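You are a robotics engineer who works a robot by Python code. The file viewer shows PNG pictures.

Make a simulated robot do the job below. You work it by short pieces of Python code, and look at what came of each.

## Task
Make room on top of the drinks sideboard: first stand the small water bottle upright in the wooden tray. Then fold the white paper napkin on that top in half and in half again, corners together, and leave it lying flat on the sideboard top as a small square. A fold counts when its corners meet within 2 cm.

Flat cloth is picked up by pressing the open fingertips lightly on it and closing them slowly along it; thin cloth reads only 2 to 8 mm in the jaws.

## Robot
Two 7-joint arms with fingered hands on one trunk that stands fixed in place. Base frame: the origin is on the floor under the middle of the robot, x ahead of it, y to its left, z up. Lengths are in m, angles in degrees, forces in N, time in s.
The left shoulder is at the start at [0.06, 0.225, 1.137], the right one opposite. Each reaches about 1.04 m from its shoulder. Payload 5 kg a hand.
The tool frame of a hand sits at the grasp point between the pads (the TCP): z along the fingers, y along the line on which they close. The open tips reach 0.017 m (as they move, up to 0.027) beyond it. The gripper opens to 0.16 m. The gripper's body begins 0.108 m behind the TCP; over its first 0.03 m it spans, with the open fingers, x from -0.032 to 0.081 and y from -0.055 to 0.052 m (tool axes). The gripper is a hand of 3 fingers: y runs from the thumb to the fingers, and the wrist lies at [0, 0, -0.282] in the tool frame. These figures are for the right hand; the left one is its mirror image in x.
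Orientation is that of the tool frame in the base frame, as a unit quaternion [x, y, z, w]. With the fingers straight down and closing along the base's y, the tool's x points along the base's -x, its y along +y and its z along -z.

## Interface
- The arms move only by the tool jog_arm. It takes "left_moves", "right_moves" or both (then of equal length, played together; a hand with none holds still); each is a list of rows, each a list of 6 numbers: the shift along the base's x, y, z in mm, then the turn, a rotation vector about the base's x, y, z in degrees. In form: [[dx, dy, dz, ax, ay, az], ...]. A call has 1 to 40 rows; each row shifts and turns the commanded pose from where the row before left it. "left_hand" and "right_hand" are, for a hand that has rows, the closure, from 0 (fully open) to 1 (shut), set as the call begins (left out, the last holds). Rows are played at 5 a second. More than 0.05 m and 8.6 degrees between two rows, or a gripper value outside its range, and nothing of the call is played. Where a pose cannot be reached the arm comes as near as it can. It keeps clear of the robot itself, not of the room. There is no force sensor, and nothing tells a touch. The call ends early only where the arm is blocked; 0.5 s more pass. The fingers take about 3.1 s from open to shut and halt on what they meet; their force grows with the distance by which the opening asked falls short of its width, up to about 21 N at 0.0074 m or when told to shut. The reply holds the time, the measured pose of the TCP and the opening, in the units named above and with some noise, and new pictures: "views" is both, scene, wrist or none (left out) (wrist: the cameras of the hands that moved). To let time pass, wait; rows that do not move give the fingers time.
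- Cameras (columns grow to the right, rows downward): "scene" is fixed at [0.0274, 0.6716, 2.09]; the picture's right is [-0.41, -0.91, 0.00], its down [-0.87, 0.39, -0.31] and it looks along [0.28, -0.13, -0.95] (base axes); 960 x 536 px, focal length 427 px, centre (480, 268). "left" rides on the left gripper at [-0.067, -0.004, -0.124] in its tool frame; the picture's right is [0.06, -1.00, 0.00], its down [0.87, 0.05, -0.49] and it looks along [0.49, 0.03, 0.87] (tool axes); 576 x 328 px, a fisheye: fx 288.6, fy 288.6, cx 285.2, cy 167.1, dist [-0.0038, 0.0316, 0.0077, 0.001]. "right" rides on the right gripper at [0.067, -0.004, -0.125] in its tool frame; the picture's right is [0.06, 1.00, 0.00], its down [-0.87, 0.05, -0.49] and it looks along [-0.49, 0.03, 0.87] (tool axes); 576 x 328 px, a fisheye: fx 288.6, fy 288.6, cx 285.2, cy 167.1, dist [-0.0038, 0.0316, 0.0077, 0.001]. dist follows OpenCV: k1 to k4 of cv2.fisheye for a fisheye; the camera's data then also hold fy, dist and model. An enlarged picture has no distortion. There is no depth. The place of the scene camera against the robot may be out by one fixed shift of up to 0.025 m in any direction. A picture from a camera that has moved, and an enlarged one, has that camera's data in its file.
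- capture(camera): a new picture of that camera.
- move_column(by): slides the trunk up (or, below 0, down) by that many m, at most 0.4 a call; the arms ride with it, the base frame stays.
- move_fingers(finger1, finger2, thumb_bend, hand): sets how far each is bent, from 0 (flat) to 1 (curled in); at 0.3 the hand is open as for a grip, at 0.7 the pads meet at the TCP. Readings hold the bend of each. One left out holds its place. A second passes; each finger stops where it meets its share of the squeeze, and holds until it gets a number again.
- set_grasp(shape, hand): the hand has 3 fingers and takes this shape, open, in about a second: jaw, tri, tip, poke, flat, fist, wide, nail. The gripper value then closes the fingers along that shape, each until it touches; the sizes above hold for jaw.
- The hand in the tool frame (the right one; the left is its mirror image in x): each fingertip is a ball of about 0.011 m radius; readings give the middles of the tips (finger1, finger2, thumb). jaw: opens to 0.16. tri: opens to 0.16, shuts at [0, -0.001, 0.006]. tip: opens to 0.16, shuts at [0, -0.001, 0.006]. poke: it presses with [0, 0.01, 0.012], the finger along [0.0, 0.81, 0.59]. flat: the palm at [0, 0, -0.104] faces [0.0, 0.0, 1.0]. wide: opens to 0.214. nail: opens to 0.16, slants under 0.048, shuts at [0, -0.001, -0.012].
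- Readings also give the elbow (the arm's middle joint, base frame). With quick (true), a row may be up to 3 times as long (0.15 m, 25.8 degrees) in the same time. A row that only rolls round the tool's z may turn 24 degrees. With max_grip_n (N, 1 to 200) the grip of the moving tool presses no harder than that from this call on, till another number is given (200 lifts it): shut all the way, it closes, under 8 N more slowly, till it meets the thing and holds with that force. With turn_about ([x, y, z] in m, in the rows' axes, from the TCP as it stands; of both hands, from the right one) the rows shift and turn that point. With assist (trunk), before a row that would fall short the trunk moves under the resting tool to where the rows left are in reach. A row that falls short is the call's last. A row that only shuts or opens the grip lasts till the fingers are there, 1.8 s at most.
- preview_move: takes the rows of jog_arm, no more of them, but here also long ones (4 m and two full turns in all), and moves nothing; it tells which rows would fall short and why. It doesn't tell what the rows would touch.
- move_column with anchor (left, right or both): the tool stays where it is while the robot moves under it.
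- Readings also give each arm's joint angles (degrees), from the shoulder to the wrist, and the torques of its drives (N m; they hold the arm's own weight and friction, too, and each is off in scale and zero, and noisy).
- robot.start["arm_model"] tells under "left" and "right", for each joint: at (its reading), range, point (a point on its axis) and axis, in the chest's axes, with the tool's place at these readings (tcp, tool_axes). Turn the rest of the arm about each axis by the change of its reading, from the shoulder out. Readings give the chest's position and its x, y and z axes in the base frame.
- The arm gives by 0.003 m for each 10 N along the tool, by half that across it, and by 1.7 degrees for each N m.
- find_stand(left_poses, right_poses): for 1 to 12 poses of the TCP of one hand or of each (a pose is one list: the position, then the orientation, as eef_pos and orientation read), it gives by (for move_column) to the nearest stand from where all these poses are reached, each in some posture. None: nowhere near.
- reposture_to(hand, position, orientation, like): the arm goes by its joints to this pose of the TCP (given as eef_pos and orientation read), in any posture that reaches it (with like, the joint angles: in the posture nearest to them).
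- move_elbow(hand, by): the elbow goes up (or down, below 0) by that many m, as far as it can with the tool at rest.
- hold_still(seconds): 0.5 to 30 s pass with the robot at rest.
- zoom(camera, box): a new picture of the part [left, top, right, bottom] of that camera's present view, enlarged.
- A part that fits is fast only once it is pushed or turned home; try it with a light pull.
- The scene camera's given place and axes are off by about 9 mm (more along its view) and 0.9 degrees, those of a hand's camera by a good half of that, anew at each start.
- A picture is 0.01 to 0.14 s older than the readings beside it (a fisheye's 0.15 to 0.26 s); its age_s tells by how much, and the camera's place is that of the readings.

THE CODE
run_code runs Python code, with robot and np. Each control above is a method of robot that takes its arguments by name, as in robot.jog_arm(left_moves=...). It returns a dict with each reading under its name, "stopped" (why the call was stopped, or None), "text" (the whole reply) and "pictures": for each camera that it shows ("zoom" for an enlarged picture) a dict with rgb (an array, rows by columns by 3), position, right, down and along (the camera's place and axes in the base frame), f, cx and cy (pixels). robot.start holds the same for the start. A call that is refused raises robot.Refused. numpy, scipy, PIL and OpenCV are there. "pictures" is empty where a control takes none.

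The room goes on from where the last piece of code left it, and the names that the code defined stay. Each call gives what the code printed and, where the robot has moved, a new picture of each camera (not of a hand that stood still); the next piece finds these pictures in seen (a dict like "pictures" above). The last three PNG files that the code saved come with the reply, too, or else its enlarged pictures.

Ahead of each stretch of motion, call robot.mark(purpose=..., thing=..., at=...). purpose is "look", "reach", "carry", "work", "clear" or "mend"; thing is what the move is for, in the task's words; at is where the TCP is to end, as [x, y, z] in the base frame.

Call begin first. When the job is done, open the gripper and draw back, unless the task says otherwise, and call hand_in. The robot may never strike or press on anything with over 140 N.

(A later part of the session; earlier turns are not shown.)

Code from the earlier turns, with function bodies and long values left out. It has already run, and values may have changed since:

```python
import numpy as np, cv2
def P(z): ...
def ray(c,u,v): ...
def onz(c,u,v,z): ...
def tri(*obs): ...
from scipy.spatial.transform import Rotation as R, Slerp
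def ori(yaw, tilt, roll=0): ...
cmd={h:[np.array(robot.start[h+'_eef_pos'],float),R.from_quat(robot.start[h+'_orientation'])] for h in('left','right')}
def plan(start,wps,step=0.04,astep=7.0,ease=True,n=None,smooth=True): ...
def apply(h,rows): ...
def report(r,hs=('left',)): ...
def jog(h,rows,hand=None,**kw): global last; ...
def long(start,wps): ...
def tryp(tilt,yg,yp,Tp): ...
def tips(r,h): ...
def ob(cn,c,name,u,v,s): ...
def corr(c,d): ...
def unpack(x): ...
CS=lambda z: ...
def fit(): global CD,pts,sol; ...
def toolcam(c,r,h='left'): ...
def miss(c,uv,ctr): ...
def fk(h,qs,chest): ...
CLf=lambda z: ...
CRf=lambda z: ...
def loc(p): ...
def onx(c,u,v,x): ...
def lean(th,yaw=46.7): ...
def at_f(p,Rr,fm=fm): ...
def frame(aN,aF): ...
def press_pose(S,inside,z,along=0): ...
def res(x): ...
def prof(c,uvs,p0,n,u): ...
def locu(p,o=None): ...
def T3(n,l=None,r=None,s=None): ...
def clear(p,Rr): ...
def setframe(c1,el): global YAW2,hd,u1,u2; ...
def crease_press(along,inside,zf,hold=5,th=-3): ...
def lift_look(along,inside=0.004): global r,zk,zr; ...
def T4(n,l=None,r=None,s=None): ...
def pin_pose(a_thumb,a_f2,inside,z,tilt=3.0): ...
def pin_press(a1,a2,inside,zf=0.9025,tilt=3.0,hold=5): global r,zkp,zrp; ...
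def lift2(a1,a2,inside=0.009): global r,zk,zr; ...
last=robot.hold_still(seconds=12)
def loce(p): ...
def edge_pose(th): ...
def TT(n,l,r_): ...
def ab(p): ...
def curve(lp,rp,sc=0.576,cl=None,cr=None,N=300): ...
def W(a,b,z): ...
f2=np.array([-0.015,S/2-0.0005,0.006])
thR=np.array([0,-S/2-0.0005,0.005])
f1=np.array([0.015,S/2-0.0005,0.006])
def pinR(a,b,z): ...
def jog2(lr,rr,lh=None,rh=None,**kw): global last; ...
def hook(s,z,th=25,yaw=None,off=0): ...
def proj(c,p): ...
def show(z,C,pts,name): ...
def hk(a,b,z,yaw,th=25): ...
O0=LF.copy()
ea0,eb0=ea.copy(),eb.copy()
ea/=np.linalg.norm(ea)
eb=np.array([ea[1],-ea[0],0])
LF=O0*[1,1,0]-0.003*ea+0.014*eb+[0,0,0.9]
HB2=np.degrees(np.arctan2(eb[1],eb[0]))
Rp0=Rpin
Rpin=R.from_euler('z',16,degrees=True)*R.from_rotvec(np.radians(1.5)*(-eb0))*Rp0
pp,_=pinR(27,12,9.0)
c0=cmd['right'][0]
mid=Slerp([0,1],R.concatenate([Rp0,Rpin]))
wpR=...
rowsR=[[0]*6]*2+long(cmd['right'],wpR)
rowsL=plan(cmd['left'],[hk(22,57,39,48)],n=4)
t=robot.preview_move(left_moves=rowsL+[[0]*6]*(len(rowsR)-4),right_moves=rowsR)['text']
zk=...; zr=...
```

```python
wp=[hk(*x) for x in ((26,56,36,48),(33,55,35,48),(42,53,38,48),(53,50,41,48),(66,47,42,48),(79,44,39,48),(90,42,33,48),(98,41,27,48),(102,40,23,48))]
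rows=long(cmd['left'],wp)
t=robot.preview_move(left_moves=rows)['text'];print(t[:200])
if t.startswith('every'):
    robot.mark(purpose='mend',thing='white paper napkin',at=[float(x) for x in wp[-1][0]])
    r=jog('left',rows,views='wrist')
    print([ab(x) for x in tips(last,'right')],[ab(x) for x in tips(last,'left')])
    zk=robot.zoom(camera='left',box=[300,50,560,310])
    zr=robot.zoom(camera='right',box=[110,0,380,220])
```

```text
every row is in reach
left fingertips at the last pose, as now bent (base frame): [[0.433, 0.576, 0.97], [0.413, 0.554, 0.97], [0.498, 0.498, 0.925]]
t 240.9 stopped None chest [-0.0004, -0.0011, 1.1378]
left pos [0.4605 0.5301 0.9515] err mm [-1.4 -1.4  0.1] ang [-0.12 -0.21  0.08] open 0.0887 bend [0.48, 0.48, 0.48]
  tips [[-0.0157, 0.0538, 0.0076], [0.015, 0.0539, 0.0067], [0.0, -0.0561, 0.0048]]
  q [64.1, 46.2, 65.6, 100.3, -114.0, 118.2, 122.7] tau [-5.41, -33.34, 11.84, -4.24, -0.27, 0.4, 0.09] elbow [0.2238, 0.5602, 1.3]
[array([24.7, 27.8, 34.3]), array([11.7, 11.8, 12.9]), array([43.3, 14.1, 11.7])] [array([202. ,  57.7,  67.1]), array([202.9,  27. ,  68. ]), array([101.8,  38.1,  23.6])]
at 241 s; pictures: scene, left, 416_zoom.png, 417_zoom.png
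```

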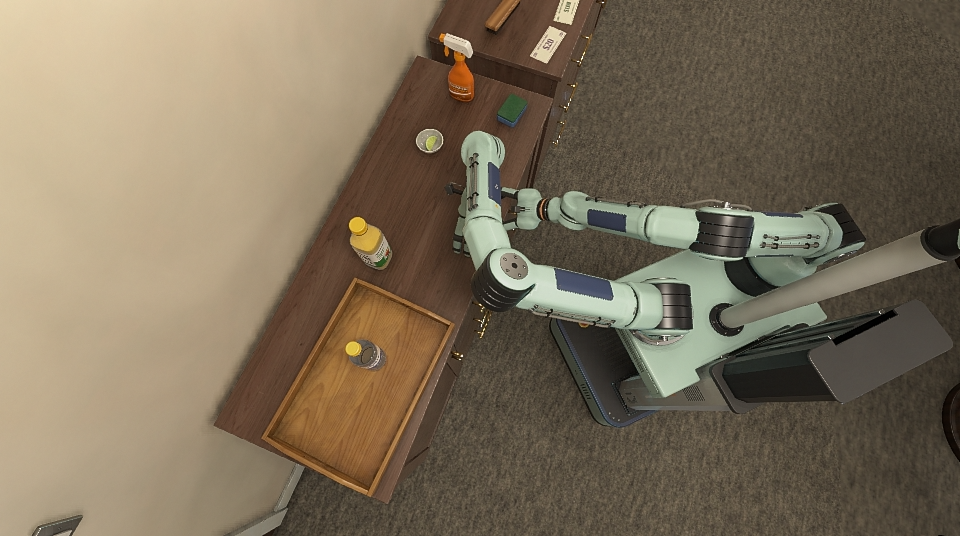

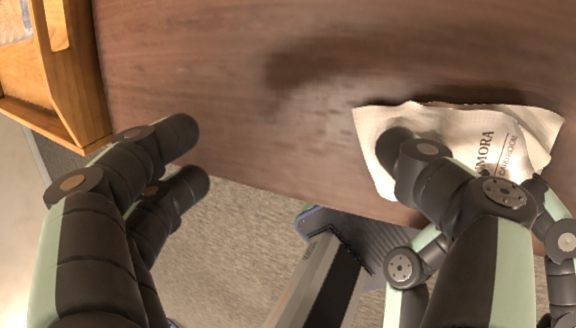

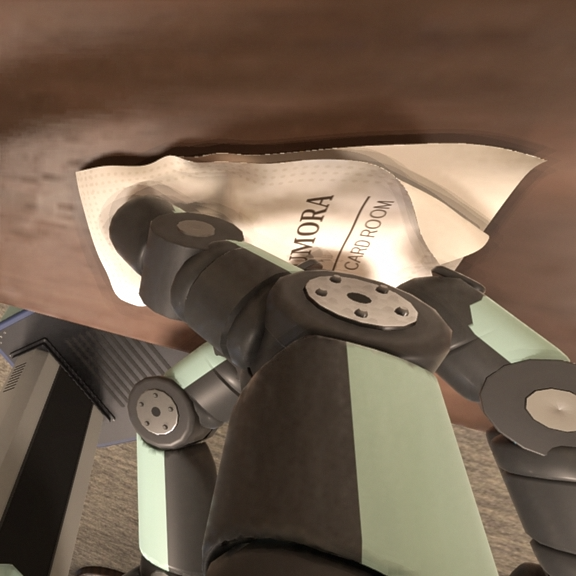

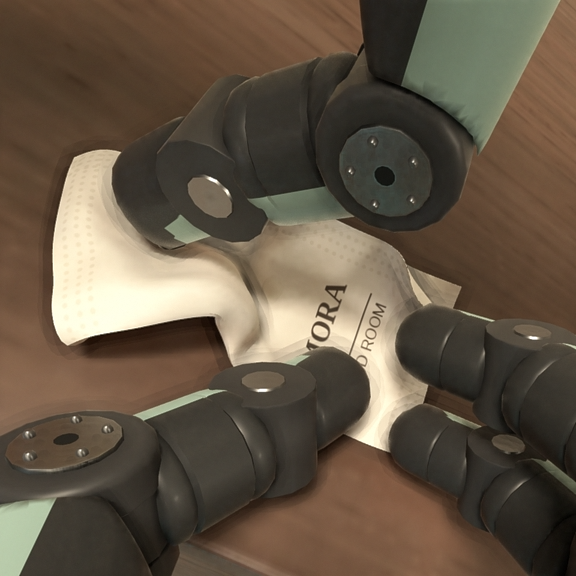

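```python
for n_,l,r_ in (('UI',(76,171),(74,156)),('UF',(120,300),(68,344)),('bottomLO',(546,160),(461,286)),('A',(325,198),(343,287)),('M',(388,201),(384,304)),('line end',(366,194),(372,293))):
    print(ab(TT(n_,l,r_)))
print('top corner',[ab(onz(CLf(zk),488,240,z)) for z in (0.903,0.908,0.913)])
for e,p,q in curve([(250,164),(310,160),(350,161),(385,170),(402,186),(412,207),(418,232)],[(270,224),(320,221),(360,227),(390,243),(405,260),(412,285),(420,300)],sc=1): print(ab(p),round(e*1000,2),q.round())
print('folded edge R',[ab(onz(CRf(zr),u,v,z)) for u,v,z in ((343,433,0.903),(388,452,0.903),(232,362,0.903),(215,318,0.915),(215,318,0.92),(130,325,0.915))])
```

```text
UI [0.4839 0.528  0.9093] n,t 0.7155 0.0312 [0.0012, 0.0012]
[131.3  53.3   9.3]
UF [0.4664 0.4713 0.9114] n,t 0.6631 0.0035 [0.0013, 0.0013]
[108.6  -1.5  11.4]
bottomLO [0.5807 0.4637 0.9267] n,t 0.7385 -0.0827 [0.0026, 0.0026]
[15.7 65.6 26.7]
A [0.5438 0.4746 0.9165] n,t 0.7201 -0.0489 [0.0021, 0.0021]
[51.1 50.4 16.5]
M [0.5549 0.4659 0.9178] n,t 0.7218 -0.0629 [0.0022, 0.0022]
[37.  50.8 17.8]
line end [0.5521 0.4705 0.9177] n,t 0.7231 -0.0577 [0.0024, 0.0024]
[42.1 52.6 17.7]
top corner [array([ 7.8, 35. ,  3. ]), array([10.5, 37.1,  8. ]), array([13.3, 39.2, 13. ])]
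[74.5 60.6 17.9] 0.05 [280. 223.]
[61.6 64.2 24.8] 0.04 [328. 222.]
[53.8 65.  28.1] 0.07 [355. 226.]
[47.2 63.6 30.5] 0.07 [376. 235.]
[43.9 60.6 33.5] 0.03 [387. 242.]
[41.7 56.4 36.6] 0.03 [395. 248.]
[40.3 51.5 40.2] 0.04 [401. 255.]
folded edge R [array([31.1,  9.6,  3. ]), array([14.6,  9.7,  3. ]), array([70.6, 16.8,  3. ]), array([79.4, 21.1, 15. ]), array([79. , 18.1, 20. ]), array([96.8,  8.5, 15. ])]
at 241 s; pictures: none, as the robot has not moved
```

```python
wp=[hk(100,39,31,48),hk(97,36,42,46,22),hk(95,30,53,44,18),hk(96,23,62,42,14),hk(98,18,66,41,12)]
rows=long(cmd['left'],wp)
t=robot.preview_move(left_moves=rows)['text'];print(t[:200])
if t.startswith('every'):
    robot.mark(purpose='mend',thing='white paper napkin',at=[float(x) for x in wp[-1][0]])
    r=jog('left',rows,views='wrist')
    print([ab(x) for x in tips(last,'right')],[ab(x) for x in tips(last,'left')])
    zk=robot.zoom(camera='left',box=[300,10,540,250])
    zr=robot.zoom(camera='right',box=[120,0,360,220])
```

```text
every row is in reach
left fingertips at the last pose, as now bent (base frame): [[0.427, 0.57, 0.989], [0.405, 0.55, 0.989], [0.487, 0.479, 0.968]]
t 242.3 stopped None chest [-0.0003, -0.0011, 1.1369]
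left pos [0.4517 0.519  0.9838] err mm [-0.1 -1.1  1.1] ang [-0.31 -0.1   0.33] open 0.0888 bend [0.48, 0.48, 0.48]
  tips [[-0.0157, 0.0538, 0.0076], [0.015, 0.0539, 0.0067], [0.0, -0.0561, 0.0048]]
  q [78.7, 44.6, 82.1, 107.0, -106.7, 109.7, 119.0] tau [-4.37, -31.4, 13.11, -4.53, -0.05, 0.27, -0.02] elbow [0.1545, 0.5806, 1.3085]
[array([24.2, 28. , 34.5]), array([11.2, 12. , 13.1]), array([42.8, 14.2, 11.9])] [array([201.4,  49.8,  87.2]), array([206.2,  19.5,  88.2]), array([97. , 17.3, 67.7])]
at 242 s; pictures: scene, left, 421_zoom.png, 422_zoom.png
```

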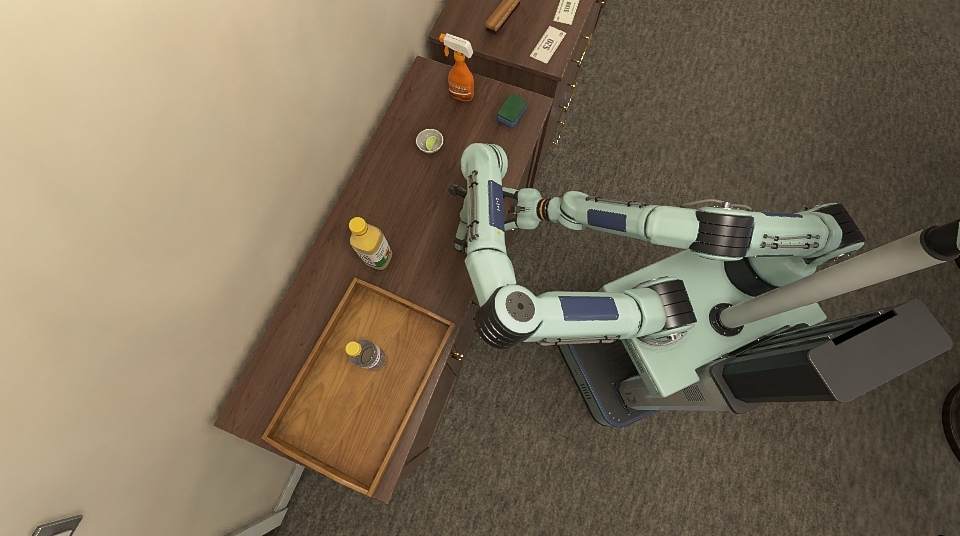

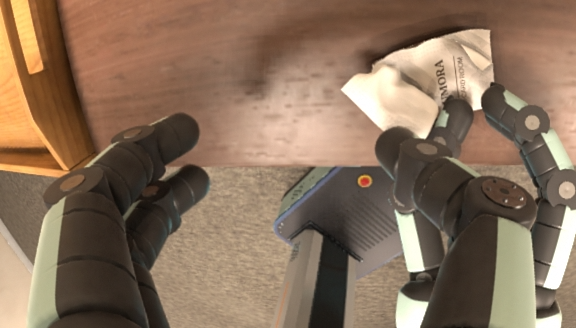

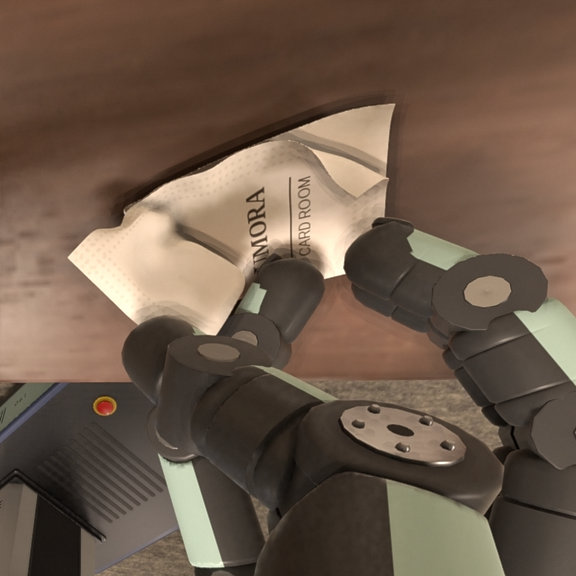

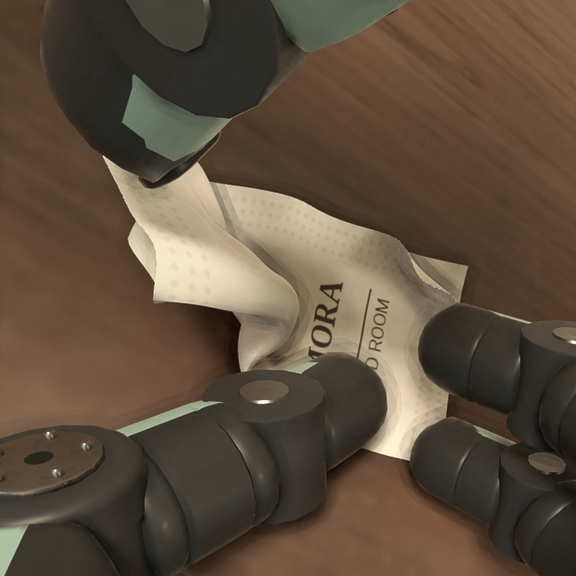

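```python
for n_,l,r_ in (('UI',(68,257),(103,158)),('bottomLO',(396,104),(467,266)),('A',(261,188),(341,284)),('M',(310,177),(388,300)),('line end',(290,177),(370,290)),('topLO',(389,180),(455,298)),('openkink',(125,213),(212,184))):
    print(ab(TT(n_,l,r_)))
for z in (0.92,0.93,0.94): print(z,'UF',ab(onz(CRf(zr),154,301,z)),'knee',ab(onz(CRf(zr),285,315,z)),'UO',ab(onz(CRf(zr),128,237,z)),'Lknee',ab(onz(CLf(zk),240,272,z)),'Ledge',ab(onz(CLf(zk),215,335,z)),ab(onz(CLf(zk),135,323,z)))
zk2=robot.zoom(camera='left',box=[410,15,510,115])
zr2=robot.zoom(camera='right',box=[160,50,260,160])
```

```text
UI [0.4859 0.5129 0.9227] n,t 0.7063 0.0191 [0.0051, 0.0051]
[120.1  43.   22.7]
bottomLO [0.5782 0.472  0.9235] n,t 0.7426 -0.0751 [0.0023, 0.0023]
[23.  70.4 23.5]
A [0.5422 0.4777 0.9116] n,t 0.7212 -0.0456 [0.0018, 0.0018]
[54.3 51.8 11.6]
M [0.5537 0.4694 0.9139] n,t 0.7234 -0.0596 [0.0018, 0.0018]
[40.2 52.8 13.9]
line end [0.5499 0.4739 0.9129] n,t 0.7239 -0.0537 [0.0017, 0.0017]
[46.  53.8 12.9]
topLO [0.5631 0.4585 0.9308] n,t 0.7224 -0.074 [0.0013, 0.0013]
[26.  50.4 30.8]
openkink [0.5101 0.5075 0.9195] n,t 0.7196 -0.0018 [0.005, 0.005]
[98.  54.3 19.5]
0.92 UF [91.4 16.4 20. ] knee [63.8 28.6 20. ] UO [102.7  29.   20. ] Lknee [63.8 24.7 20. ] Ledge [71.7  0.1 20. ] [101.7   9.4  20. ]
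0.93 UF [89.5 10.7 30. ] knee [64.2 21.9 30. ] UO [99.9 22.2 30. ] Lknee [66.6 28.  30. ] Ledge [74.1  4.7 30. ] [102.4  13.5  30. ]
0.94 UF [87.6  4.9 40. ] knee [64.6 15.1 40. ] UO [97.1 15.4 40. ] Lknee [69.4 31.3 40. ] Ledge [76.4  9.4 40. ] [103.1  17.7  40. ]
at 242 s; pictures: 424_zoom.png, 425_zoom.png
```

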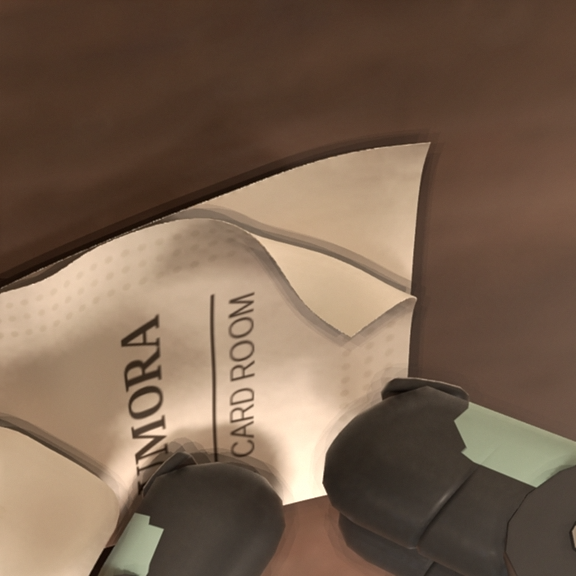

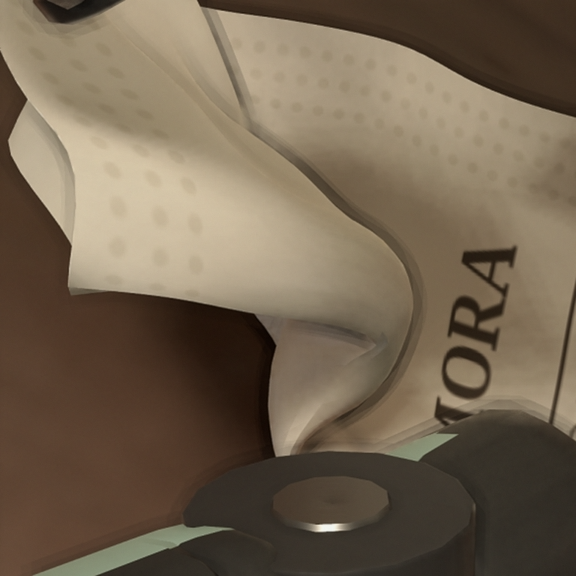

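```python
print(ab(TT('ear tip',(355,197),(455,298))),ab(TT('ear root open',(305,143),(400,242))))
print('ear end root',[ab(onz(CLf(zk),389,180,z)) for z in (0.91,0.915,0.92)])
print('end edge far half')
for e,p,q in curve([(85,277),(105,296),(122,310),(135,323)],[(103,158),(115,185),(135,220),(152,240),(155,270),(154,301)],sc=1): print(ab(p),round(e*1000,2),q.round())
print('folded edge far half')
for e,p,q in curve([(243,280),(235,300),(225,318),(215,335)],[(154,301),(200,305),(235,312),(270,318),(295,320)],sc=1): print(ab(p),round(e*1000,2),q.round())
print(ab(CLf(zk)['position']),ab(CRf(zr)['position']))
zs=robot.zoom(camera='scene',box=[440,170,530,260])
zk2=robot.zoom(camera='left',box=[325,45,455,175])
```

```text
ear tip [0.5575 0.4592 0.9324] n,t 0.7189 -0.0695 [0.0051, 0.0051]
ear root open [0.5576 0.4822 0.9237] n,t 0.7352 -0.0533 [0.0027, 0.0027]
[30.7 47.3 32.4] [45.3 65.1 23.7]
ear end root [array([16.8, 46.2, 10. ]), array([19.4, 47.2, 15. ]), array([21.9, 48.2, 20. ])]
end edge far half
[115.6  36.2  31.1] 3.83 [103. 158.]
[110.7  29.9  39.1] 2.1 [103. 158.]
[107.   25.5  45. ] 0.59 [103. 158.]
[103.7  21.3  48.5] 0.02 [107. 168.]
folded edge far half
[64.3 23.4 25.7] 0.03 [282. 319.]
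[68.  18.2 31.1] 0.05 [265. 317.]
[72.4 13.7 35.8] 0.05 [243. 313.]
[76.4  9.6 40.2] 0.05 [221. 309.]
[114.4  85.4 202.6] [ 68.4 -54.  142.4]
at 242 s; pictures: 426_zoom.png, 427_zoom.png
```

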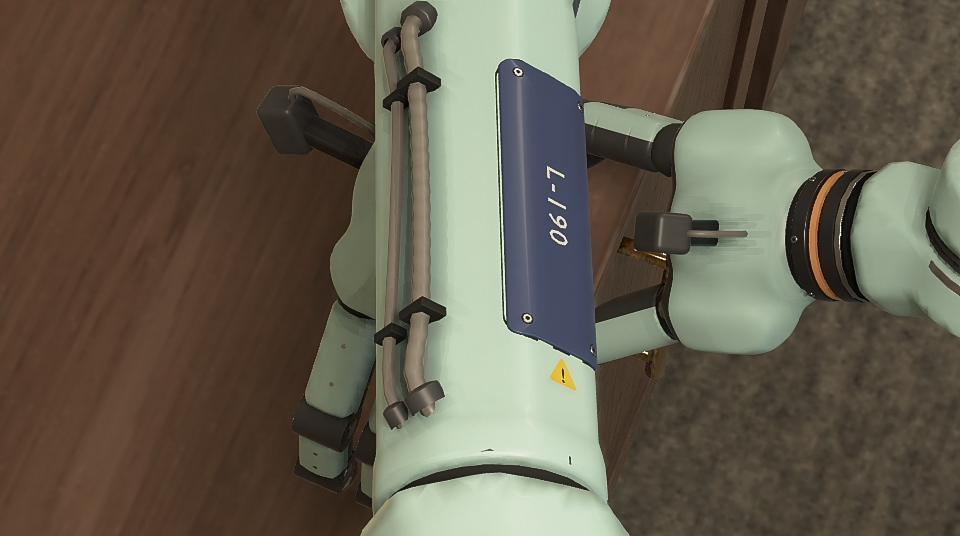

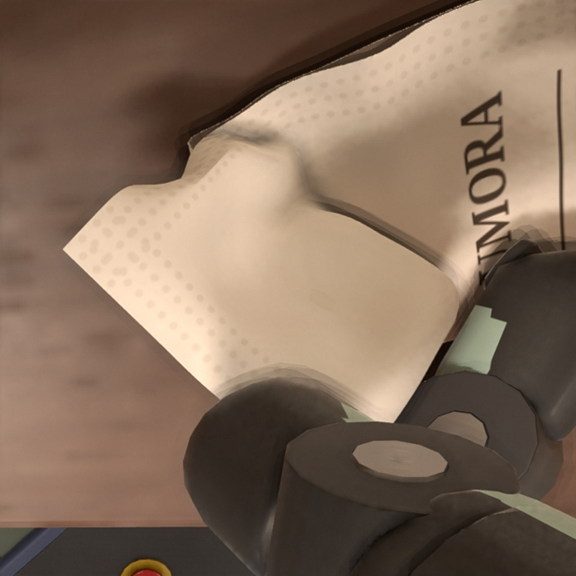

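```python
wp=[hk(a,b,z,44,12) for a,b,z in ((88,18,65),(79,19,59),(77,19,51),(82,19,45),(89,19,38),(96,19,30),(101,19,22),(104,19.5,15),(105,20,11),(108,20.5,10.7),(111,21,10.7),(113,21,10.7))]
rows=long(cmd['left'],wp)
t=robot.preview_move(left_moves=rows)['text'];print(t[:200])
if t.startswith('every'):
    robot.mark(purpose='mend',thing='white paper napkin',at=[float(x) for x in wp[-1][0]])
    r=jog('left',rows,views='wrist')
    print([ab(x) for x in tips(last,'right')],[ab(x) for x in tips(last,'left')])
    zk=robot.zoom(camera='left',box=[310,0,576,250])
    zr=robot.zoom(camera='right',box=[90,0,360,220])
```

```text
every row is in reach
left fingertips at the last pose, as now bent (base frame): [[0.413, 0.578, 0.933], [0.391, 0.558, 0.933], [0.478, 0.491, 0.913]]
t 245.1 stopped None chest [-0.0005, -0.0004, 1.1394]
left pos [0.4393 0.5281 0.9303] err mm [-0.8 -2.   2.9] ang [-0.52 -0.51  0.27] open 0.0883 bend [0.48, 0.48, 0.48]
  tips [[-0.0157, 0.0538, 0.0076], [0.015, 0.0539, 0.0067], [0.0, -0.0561, 0.0048]]
  q [81.0, 49.8, 79.8, 109.9, -110.6, 106.2, 125.2] tau [-3.74, -31.29, 11.4, -3.44, -0.23, 0.67, 0.0] elbow [0.1495, 0.5965, 1.2738]
[array([24.9, 28.1, 34. ]), array([11.9, 12. , 12.6]), array([43. , 12.1, 12.5])] [array([218. ,  46.3,  33.4]), array([221.1,  15.7,  34.3]), array([111.9,  19.2,  14.6])]
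at 245 s; pictures: scene, left, 430_zoom.png, 431_zoom.png
```

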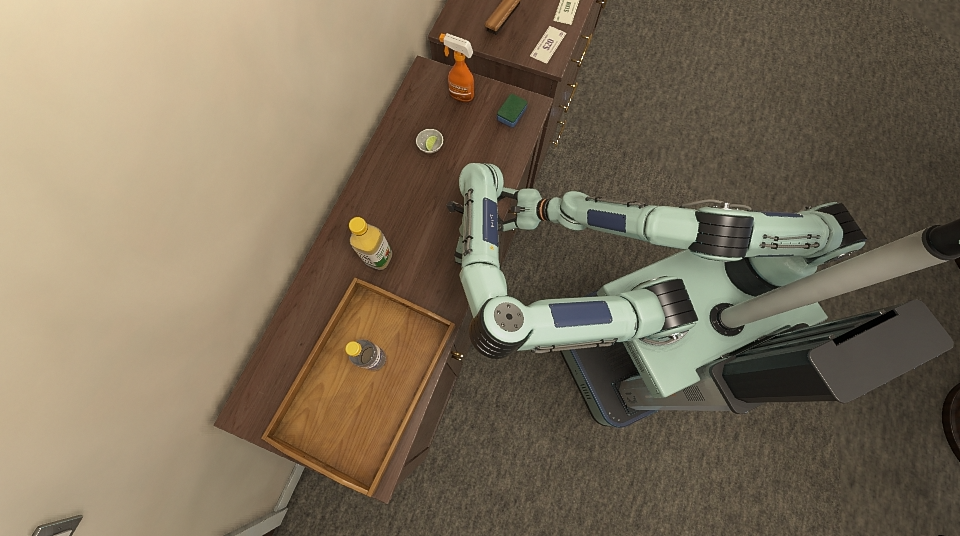

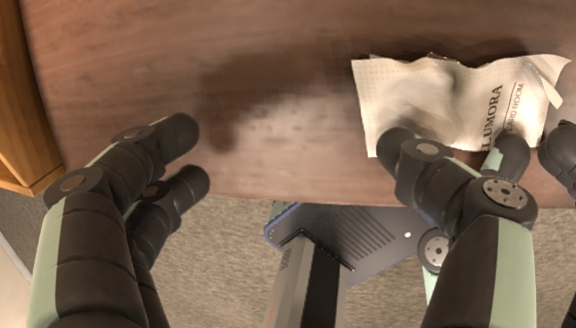

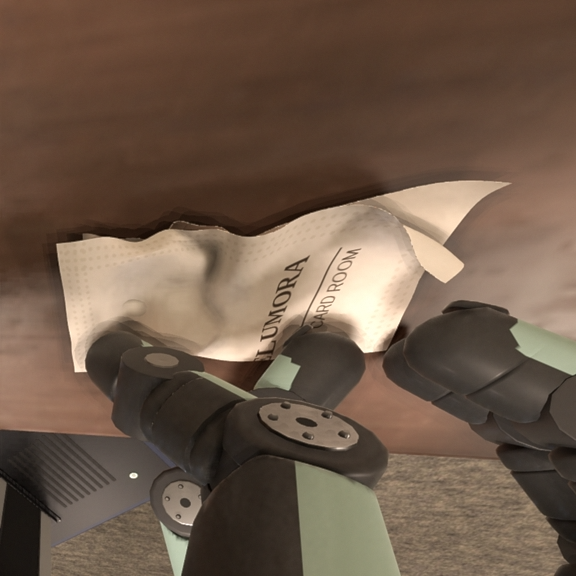

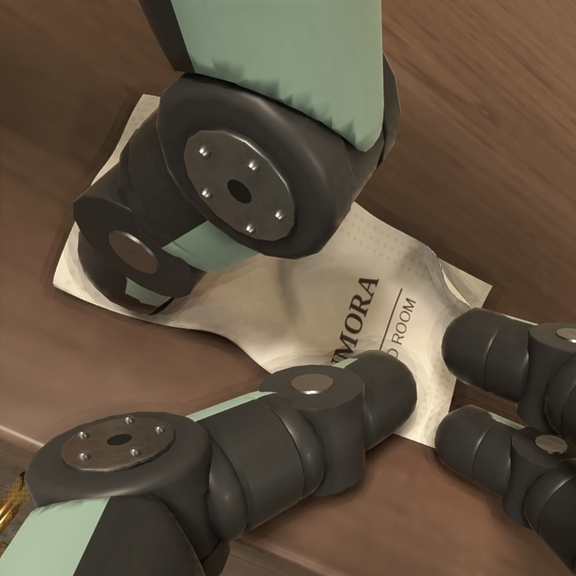

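```python
Q={}
for n_,l,r_ in (('UF',(75,372),(54,286)),('UI',(56,243),(141,95)),('bottomLO',(511,183),(492,286)),('A',(303,257),(376,279)),('M',(369,250),(417,301)),('line end',(342,248),(402,288)),('ear tip',(445,281),(472,307)),('LF',(385,351),(434,446))):
    Q[n_]=TT(n_,l,r_);print(ab(Q[n_]))
print('folded edge',[ab(onz(CRf(zr),u,v,z)) for u,v,z in ((434,446,0.904),(395,433,0.903),(262,368,0.904),(210,332,0.912),(150,318,0.905),(54,286,0.906))])
for e,p,q in curve([(372,203),(395,220),(408,240),(422,263),(445,281)],[(405,235),(425,247),(437,262),(445,280),(460,297),(472,307)],sc=1): print(ab(p),round(e*1000,2),q.round())
zk2=robot.zoom(camera='left',box=[490,35,576,135])
zr2=robot.zoom(camera='right',box=[270,70,340,140])
```

```text
UF [0.4578 0.4931 0.9059] n,t 0.6724 0.025 [0.0011, 0.0011]
[129.1   9.8   5.9]
UI [0.4903 0.5403 0.9225] n,t 0.7287 0.0354 [0.0006, 0.0006]
[134.2  66.9  22.5]
bottomLO [0.5782 0.4671 0.9237] n,t 0.7391 -0.0786 [0.0025, 0.0025]
[19.8 66.6 23.7]
A [0.5404 0.4797 0.9158] n,t 0.7213 -0.0429 [0.002, 0.002]
[57.  52.2 15.8]
M [0.5524 0.4694 0.9163] n,t 0.7225 -0.0587 [0.0015, 0.0015]
[41.2 51.9 16.3]
line end [0.5483 0.475  0.9163] n,t 0.7236 -0.0518 [0.0018, 0.0018]
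[47.9 53.6 16.3]
ear tip [0.5572 0.4569 0.9317] n,t 0.7171 -0.0709 [0.0036, 0.0036]
[29.5 45.4 31.7]
LF [0.5448 0.4224 0.9033] n,t 0.6839 -0.0865 [0.0013, 0.0013]
[17.  10.9  3.3]
folded edge [array([16. , 11.3,  4. ]), array([30.1, 10.5,  3. ]), array([75.8, 12.5,  4. ]), array([91.6, 12.4, 12. ]), array([107.8,  12.4,   5. ]), array([130. ,   9.3,   6. ])]
[52.6 66.5 26.4] 0.02 [406. 235.]
[49.1 62.2 30.5] 0.02 [417. 242.]
[47.9 57.7 34.7] 0.04 [423. 246.]
[46.1 52.6 38.6] 0.03 [429. 252.]
[39.5 47.2 38.1] 0.01 [444. 277.]
at 245 s; pictures: 433_zoom.png, 434_zoom.png
```

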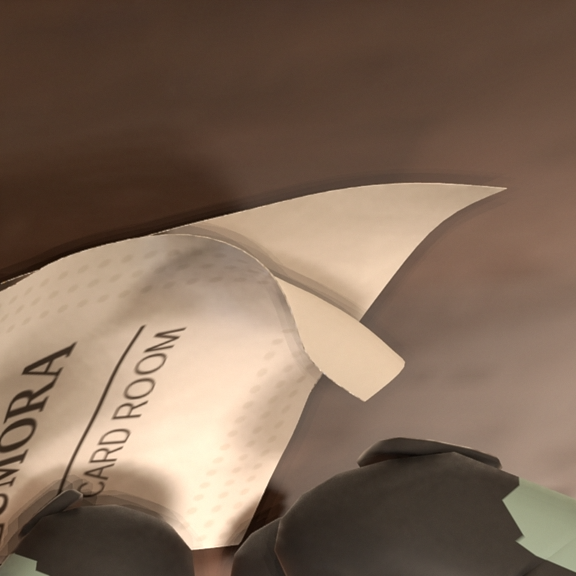

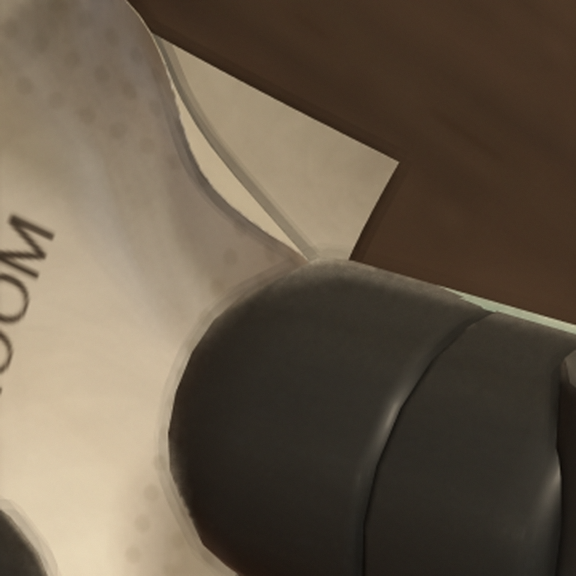

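```python
pp,_=pinR(41,19.5,9.0)
robot.mark(purpose='mend',thing='white paper napkin',at=[float(x) for x in pp])
last=robot.move_fingers(finger1=0.48,hand='right')
c0=cmd['right'][0].copy()
wpR=[(c0+[0,0,0.006],Rpin),(c0+[0,0,0.013],Rpin),(c0+(pp-c0)*0.25+[0,0,0.017],Rpin),(c0+(pp-c0)*0.7+[0,0,0.018],Rpin),(pp+[0,0,0.015],Rpin),(pp+[0,0,0.008],Rpin),(pp+[0,0,0.003],Rpin),(pp,Rpin),(pp,Rpin)]
r=jog('right',long(cmd['right'],wpR),views='wrist')
print([ab(x) for x in tips(last,'right')],[ab(x) for x in tips(last,'left')])
zk=robot.zoom(camera='left',box=[310,0,576,250])
zr=robot.zoom(camera='right',box=[110,0,380,220])
```

```text
t 248.3 stopped None chest [0.0005, -0.0005, 1.1377]
right pos [0.5261 0.4473 0.9232] err mm [-2.9  1.   5.5] ang [ 0.49 -0.1   0.31] open 0.0559 bend [0.48, 0.68, 0.68]
  tips [[0.0146, 0.054, 0.0066], [-0.0155, 0.0151, 0.0072], [0.0004, -0.0146, 0.0051]]
  q [-83.5, 80.9, -39.7, 88.8, -13.0, -19.3, 118.1] tau [-2.34, -21.72, -5.59, -1.59, -0.11, 0.6, 0.01] elbow [0.1305, 0.135, 1.3037]
[array([ 5.2, 42.1, 51.9]), array([26.4, 18.7, 14.2]), array([60.1, 19.6, 14.6])] [array([219.3,  46.3,  33.2]), array([222.4,  15.7,  34.2]), array([113.9,  19.5,  13.7])]
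at 248 s; pictures: scene, right, 437_zoom.png, 438_zoom.png
```

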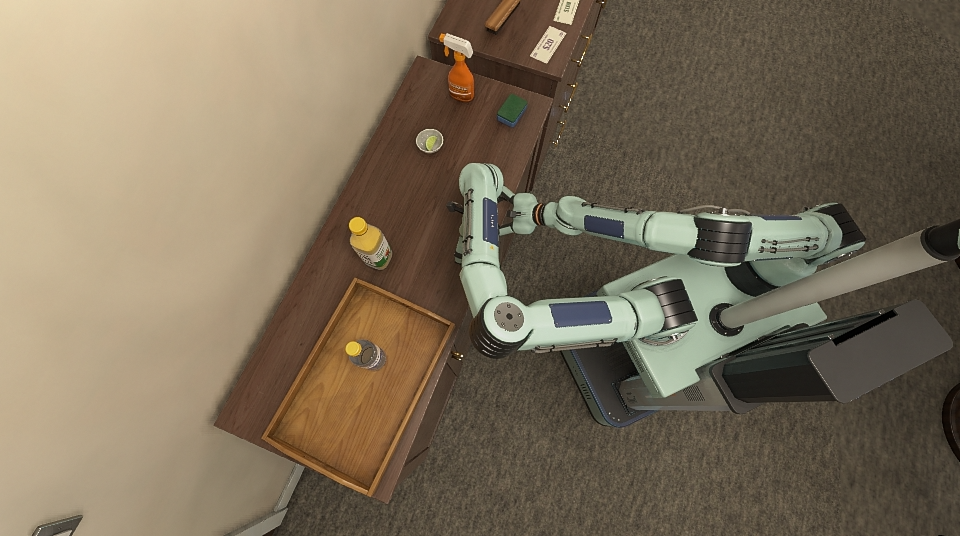

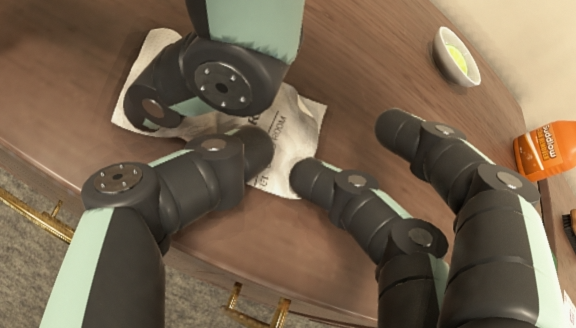

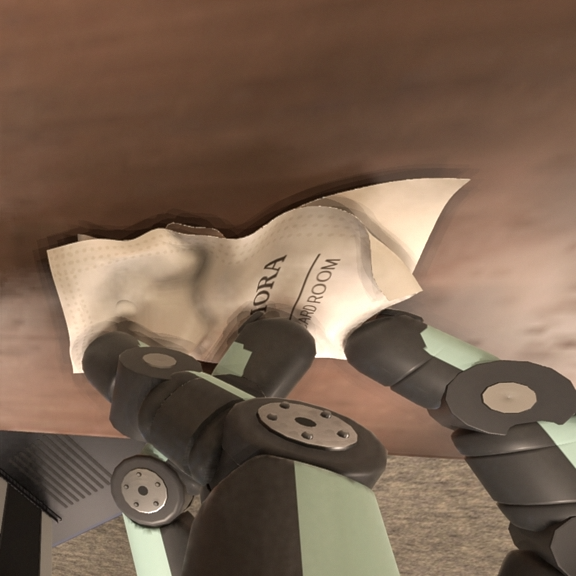

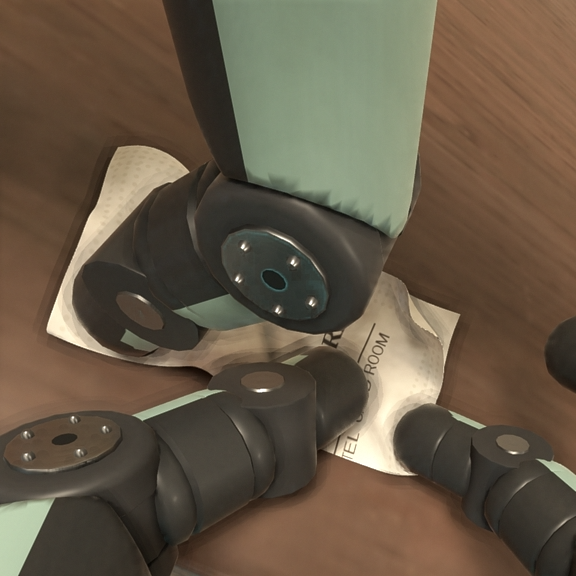

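```python
thW=np.array([0,-0.092,0.005])
def hw(a,b,z,yaw=54,th=3): return at_f(W(a,b,z),lean(th,yaw),thW)
tg=hw(66,47,52)
robot.mark(purpose='mend',thing='white paper napkin',at=[float(x) for x in tg[0]])
c0=cmd['left'][0].copy();q0=cmd['left'][1]
rows1=[[0,0,7,0,0,0],[0,0,13,0,0,0]]
st=[c0+[0,0,0.020],q0]
rows2=plan(st,[((c0+tg[0])/2+[0,0,0.030],lean(8,49)),tg],n=8)
t=robot.preview_move(left_moves=rows1+rows2)['text'];print(t[:200])
if t.startswith('every'):
    r=jog('left',rows1)
    r=jog('left',rows2,hand=0.0,views='wrist')
    print([ab(x) for x in tips(last,'right')],[ab(x) for x in tips(last,'left')])
    zk=robot.zoom(camera='left',box=[360,20,576,236])
    zr=robot.zoom(camera='right',box=[110,0,380,220])
```

```text
every row is in reach
left fingertips at the last pose, as now bent (base frame): [[0.421, 0.578, 0.959], [0.403, 0.554, 0.959], [0.5, 0.502, 0.956]]
t 249.2 stopped None chest [0.0005, -0.0003, 1.1375]
left pos [0.4371 0.5288 0.9489] err mm [-3.  -1.3  1.5] ang [-0.13 -0.24  0.41] open 0.0879 bend [0.48, 0.48, 0.48]
  tips [[-0.0157, 0.0538, 0.0076], [0.015, 0.0539, 0.0067], [0.0, -0.0562, 0.0045]]
  q [81.4, 47.5, 80.9, 109.4, -108.7, 107.1, 123.6] tau [-4.87, -30.77, 12.94, -4.37, -0.14, 0.36, 0.02] elbow [0.1437, 0.5899, 1.2922]
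t 251.3 stopped None chest [-0.0004, -0.0004, 1.1352]
left pos [0.4564 0.534  0.962 ] err mm [ 0.4 -1.3  0.2] ang [-0.19 -0.21  0.  ] open 0.16 bend [0.3, 0.3, 0.29]
  tips [[-0.0153, 0.0901, 0.006], [0.015, 0.0913, 0.0053], [-0.0002, -0.0922, 0.005]]
  q [85.9, 50.6, 87.6, 105.9, -105.3, 104.9, 129.3] tau [-3.38, -31.99, 14.06, -3.29, 0.0, 0.08, 0.05] elbow [0.122, 0.6017, 1.2691]
[array([ 5.2, 42.2, 51.7]), array([26.4, 18.7, 14.1]), array([60.2, 19.7, 14.6])] [array([247.4,  49.9,  60.3]), array([246.6,  19.6,  61. ]), array([64.6, 46.4, 52.6])]
at 251 s; pictures: scene, left, 443_zoom.png, 444_zoom.png
```

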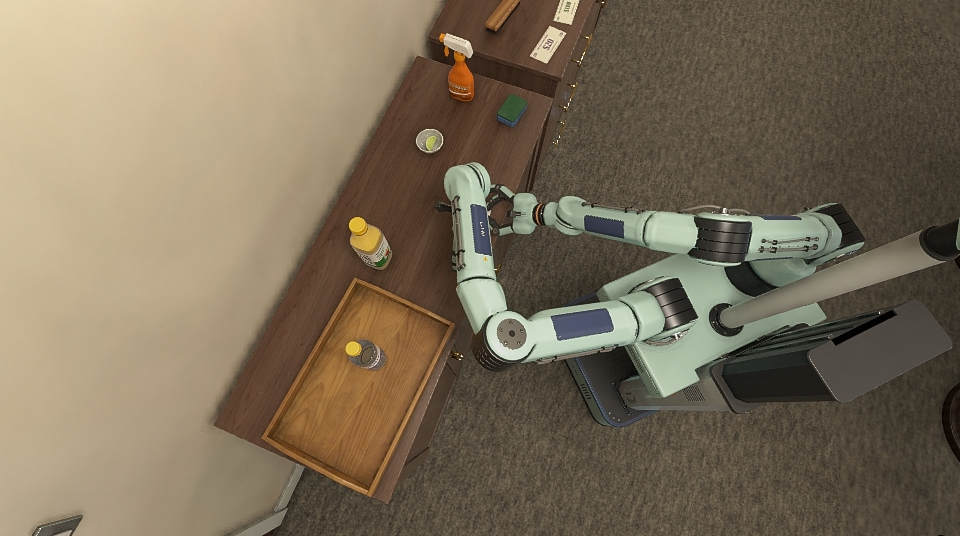

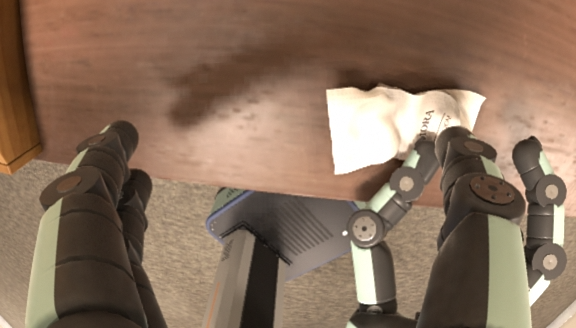

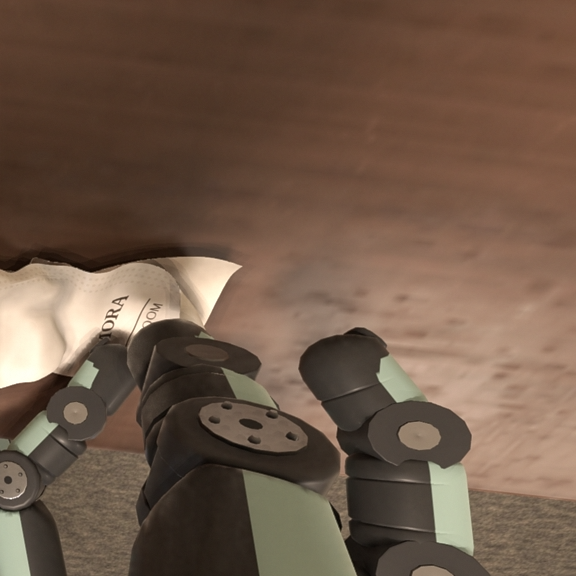

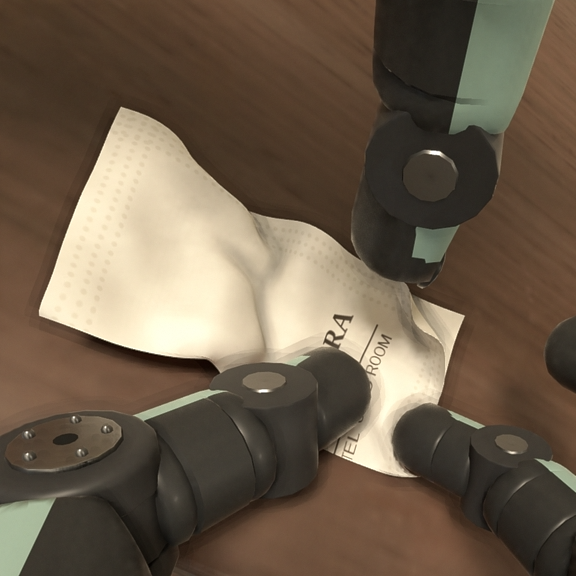

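```python
zk=robot.zoom(camera='left',box=[400,70,500,170])
zr=robot.zoom(camera='right',box=[280,90,350,160])
```

```text
at 251 s; pictures: 446_zoom.png, 447_zoom.png
```

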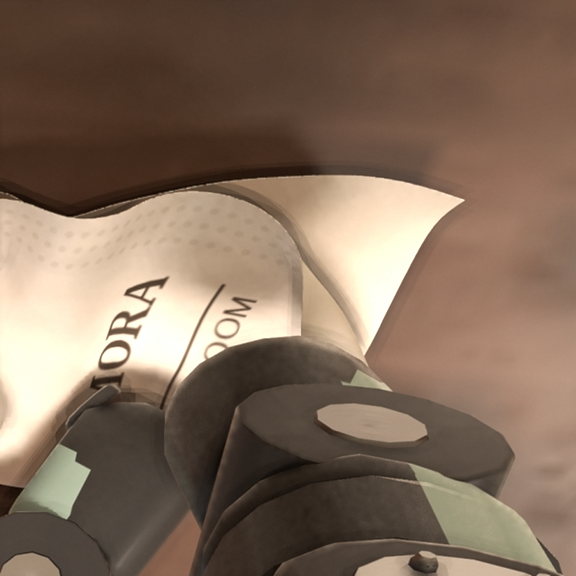

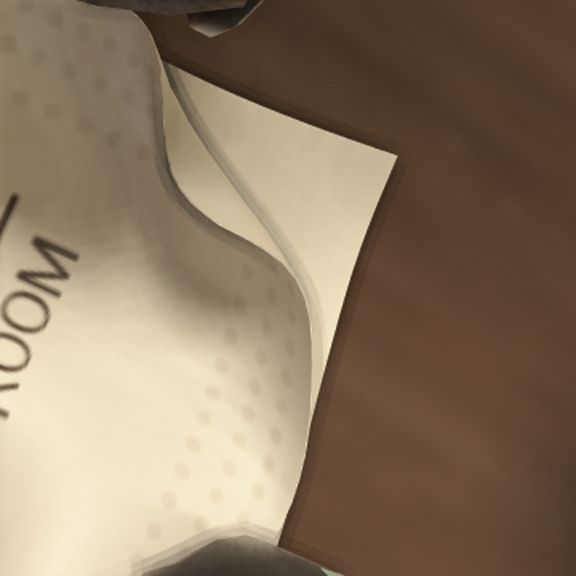

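```python
for e,p,q in curve([(230,193),(265,207),(290,236),(300,270),(302,305),(301,335)],[(100,5),(135,10),(160,60),(163,130),(172,180),(195,215),(250,245),(290,270)],sc=1): print(ab(p),round(e*1000,2),q.round())
print(ab(TT('bottomLO',(464,200),(397,156))),ab(TT('M',(256,299),(77,257))))
print([ab(onz(CRf(zr),180,200,z)) for z in (0.925,0.93,0.935,0.94)],[ab(onz(CRf(zr),295,275,z)) for z in (0.915,0.92,0.925)])
```

```text
[54.1 69.1 17. ] 4.26 [100.   5.]
[52.6 67.6 19.9] 2.04 [100.   5.]
[52.3 64.5 24.4] 0.39 [100.   5.]
[52.5 60.8 28.9] 0.06 [108.   6.]
[53.3 57.  33. ] 0.03 [114.   7.]
[54.2 53.8 36.4] 0.01 [117.   7.]
bottomLO [0.5756 0.4722 0.9199] n,t 0.7409 -0.0731 [0.0019, 0.0019]
M [0.5485 0.4719 0.9125] n,t 0.7215 -0.0542 [0.0013, 0.0013]
[25.1 68.9 19.9] [45.8 51.4 12.5]
[array([42.1, 51.4, 25. ]), array([43.9, 47.2, 30. ]), array([45.8, 43.1, 35. ]), array([47.6, 38.9, 40. ])] [array([27.3, 58.5, 15. ]), array([29.6, 54.4, 20. ]), array([31.8, 50.2, 25. ])]
at 251 s; pictures: none, as the robot has not moved
```

```python
wp=[hw(*x) for x in ((58,40,51),(50,34.5,47),(48,33.5,37),(47.5,34,28),(45,38.5,28),(42,43.5,30),(38.5,49.5,30),(35.5,55,27),(33,60,21),(31.5,62.5,15),(31,63.5,10.5),(31,63.5,10))]
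rows=long(cmd['left'],wp)
t=robot.preview_move(left_moves=rows)['text'];print(t[:200])
if t.startswith('every'):
    robot.mark(purpose='mend',thing='white paper napkin',at=[float(x) for x in wp[-1][0]])
    r=jog('left',rows,views='wrist')
    print([ab(x) for x in tips(last,'right')],[ab(x) for x in tips(last,'left')])
    zk=robot.zoom(camera='left',box=[270,70,510,280])
    zr=robot.zoom(camera='right',box=[120,0,390,220])
```

```text
every row is in reach
left fingertips at the last pose, as now bent (base frame): [[0.429, 0.59, 0.92], [0.411, 0.566, 0.92], [0.568, 0.471, 0.912]]
t 253.8 stopped None chest [-0.0004, -0.0003, 1.1351]
left pos [0.4945 0.5249 0.9209] err mm [ 1.  -0.8  1.1] ang [-0.19 -0.21  0.  ] open 0.16 bend [0.3, 0.3, 0.29]
  tips [[-0.0153, 0.0901, 0.006], [0.015, 0.0913, 0.0053], [-0.0002, -0.0922, 0.005]]
  q [78.8, 54.8, 81.3, 102.0, -108.4, 102.7, 132.0] tau [-4.24, -32.23, 14.06, -2.45, -0.03, 0.11, 0.07] elbow [0.1603, 0.6039, 1.2381]
[array([ 5.1, 42.1, 51.7]), array([26.4, 18.7, 14.1]), array([60.1, 19.6, 14.6])] [array([212.2,  67.2,  19.2]), array([211.5,  36.9,  19.9]), array([29.5, 63.8, 11.5])]
at 254 s; pictures: scene, left, 450_zoom.png, 451_zoom.png
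```

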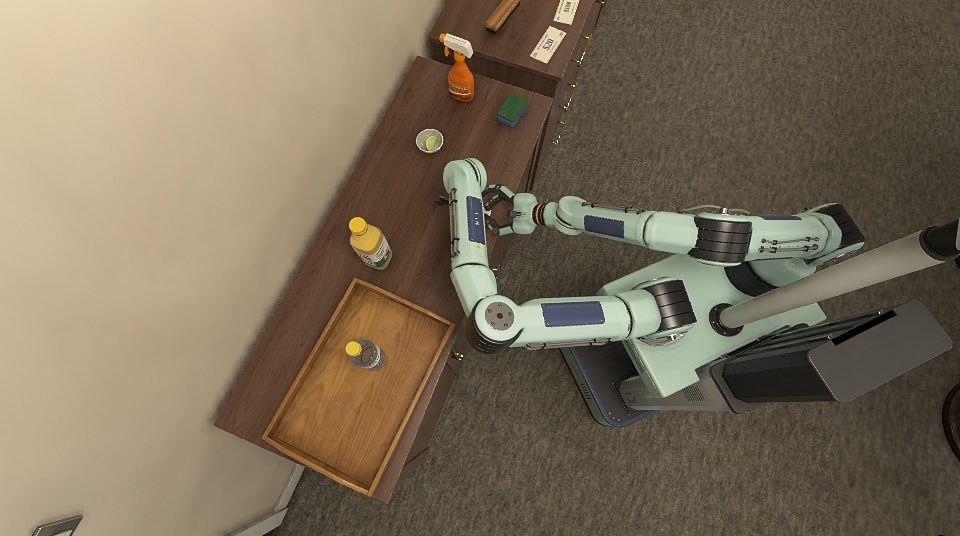

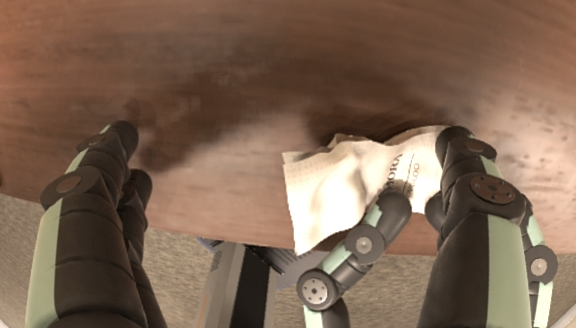

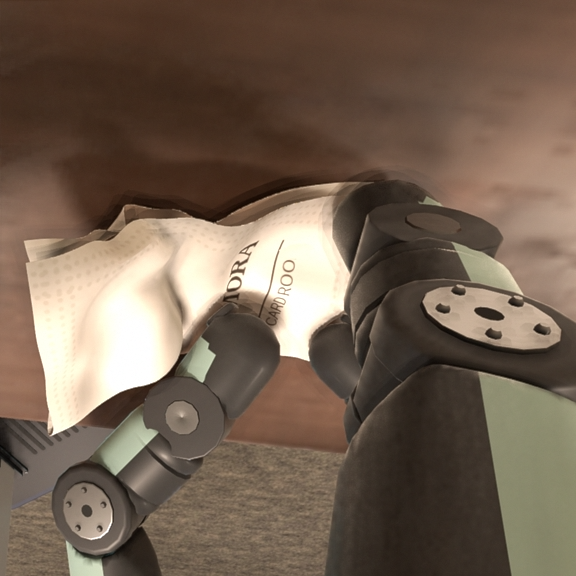

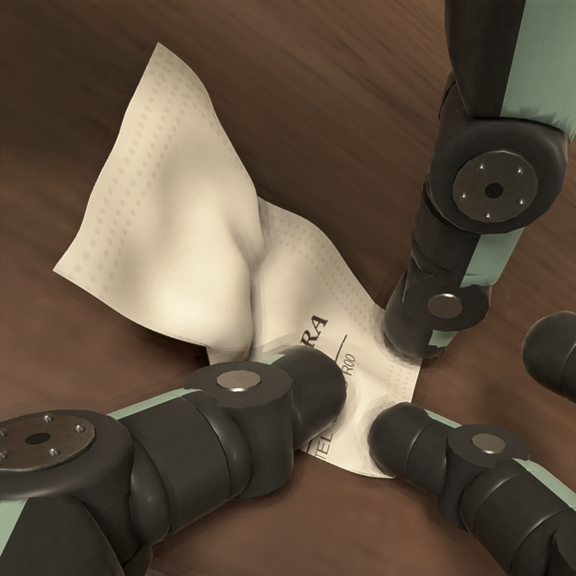

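```python
for n_,l,r_ in (('UF',(50,435),(52,270)),('UI',(27,263),(158,42)),('A',(252,243),(324,317)),('line end',(283,240),(347,335))):
    print(ab(TT(n_,l,r_)))
print('open edge')
for e,p,q in curve([(60,250),(100,238),(135,220),(170,218),(200,220),(240,224),(270,212),(310,198)],[(158,42),(195,80),(220,125),(245,165),(260,197),(300,215),(330,245),(355,280),(385,308)],sc=1): print(ab(p),round(e*1000,2),q.round())
print('folded edge')
for e,p,q in curve([(80,420),(110,405),(145,392),(170,375),(180,355)],[(52,270),(90,297),(130,322),(170,338),(207,347),(213,372)],sc=1): print(ab(p),round(e*1000,2),q.round())
print('near folded',[ab(onz(CRf(zr),u,v,z)) for u,v,z in ((303,452,0.905),(350,470,0.905),(392,478,0.908),(413,405,0.905),(420,362,0.905))])
zk2=robot.zoom(camera='left',box=[300,115,430,245])
zr2=robot.zoom(camera='right',box=[180,70,290,180])
```

```text
UF [0.4653 0.488  0.9391] n,t 0.6741 0.0161 [0.0015, 0.0015]
[120.1  10.7  39.1]
UI [0.5001 0.5383 0.9513] n,t 0.7343 0.027 [0.0011, 0.0011]
[125.4  71.6  51.3]
A [0.5391 0.4846 0.9065] n,t 0.7239 -0.0385 [0.0019, 0.0019]
[61.1 55.1  6.5]
line end [0.5466 0.478  0.9035] n,t 0.7245 -0.0485 [0.0021, 0.0021]
[51.1 54.8  3.5]
open edge
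[117.9  72.7  47. ] 0.07 [193.  78.]
[109.2  72.   39.7] 0.05 [219. 123.]
[100.8  72.8  31.8] 0.04 [243. 161.]
[91.5 70.7 25.4] 0.03 [265. 199.]
[84.6 70.7 26.3] 0.05 [287. 209.]
[75.  69.7 25.8] 0.03 [313. 228.]
[66.7 71.  21.1] 0.09 [332. 248.]
[53.8 71.4 12.5] 0.04 [356. 281.]
folded edge
[110.2  11.   32.8] 0.04 [110. 309.]
[101.5  12.8  28.3] 0.03 [151. 330.]
[91.4 15.7 25.6] 0.02 [195. 344.]
[83.8 15.3 17.5] 1.04 [213. 371.]
[81.9 18.2 11.8] 2.85 [213. 372.]
near folded [array([51.5,  8.3,  5. ]), array([35.3,  8.8,  5. ]), array([22. , 10.5,  8. ]), array([18.9, 40.5,  5. ]), array([19.9, 58.6,  5. ])]
at 254 s; pictures: 453_zoom.png, 454_zoom.png
```

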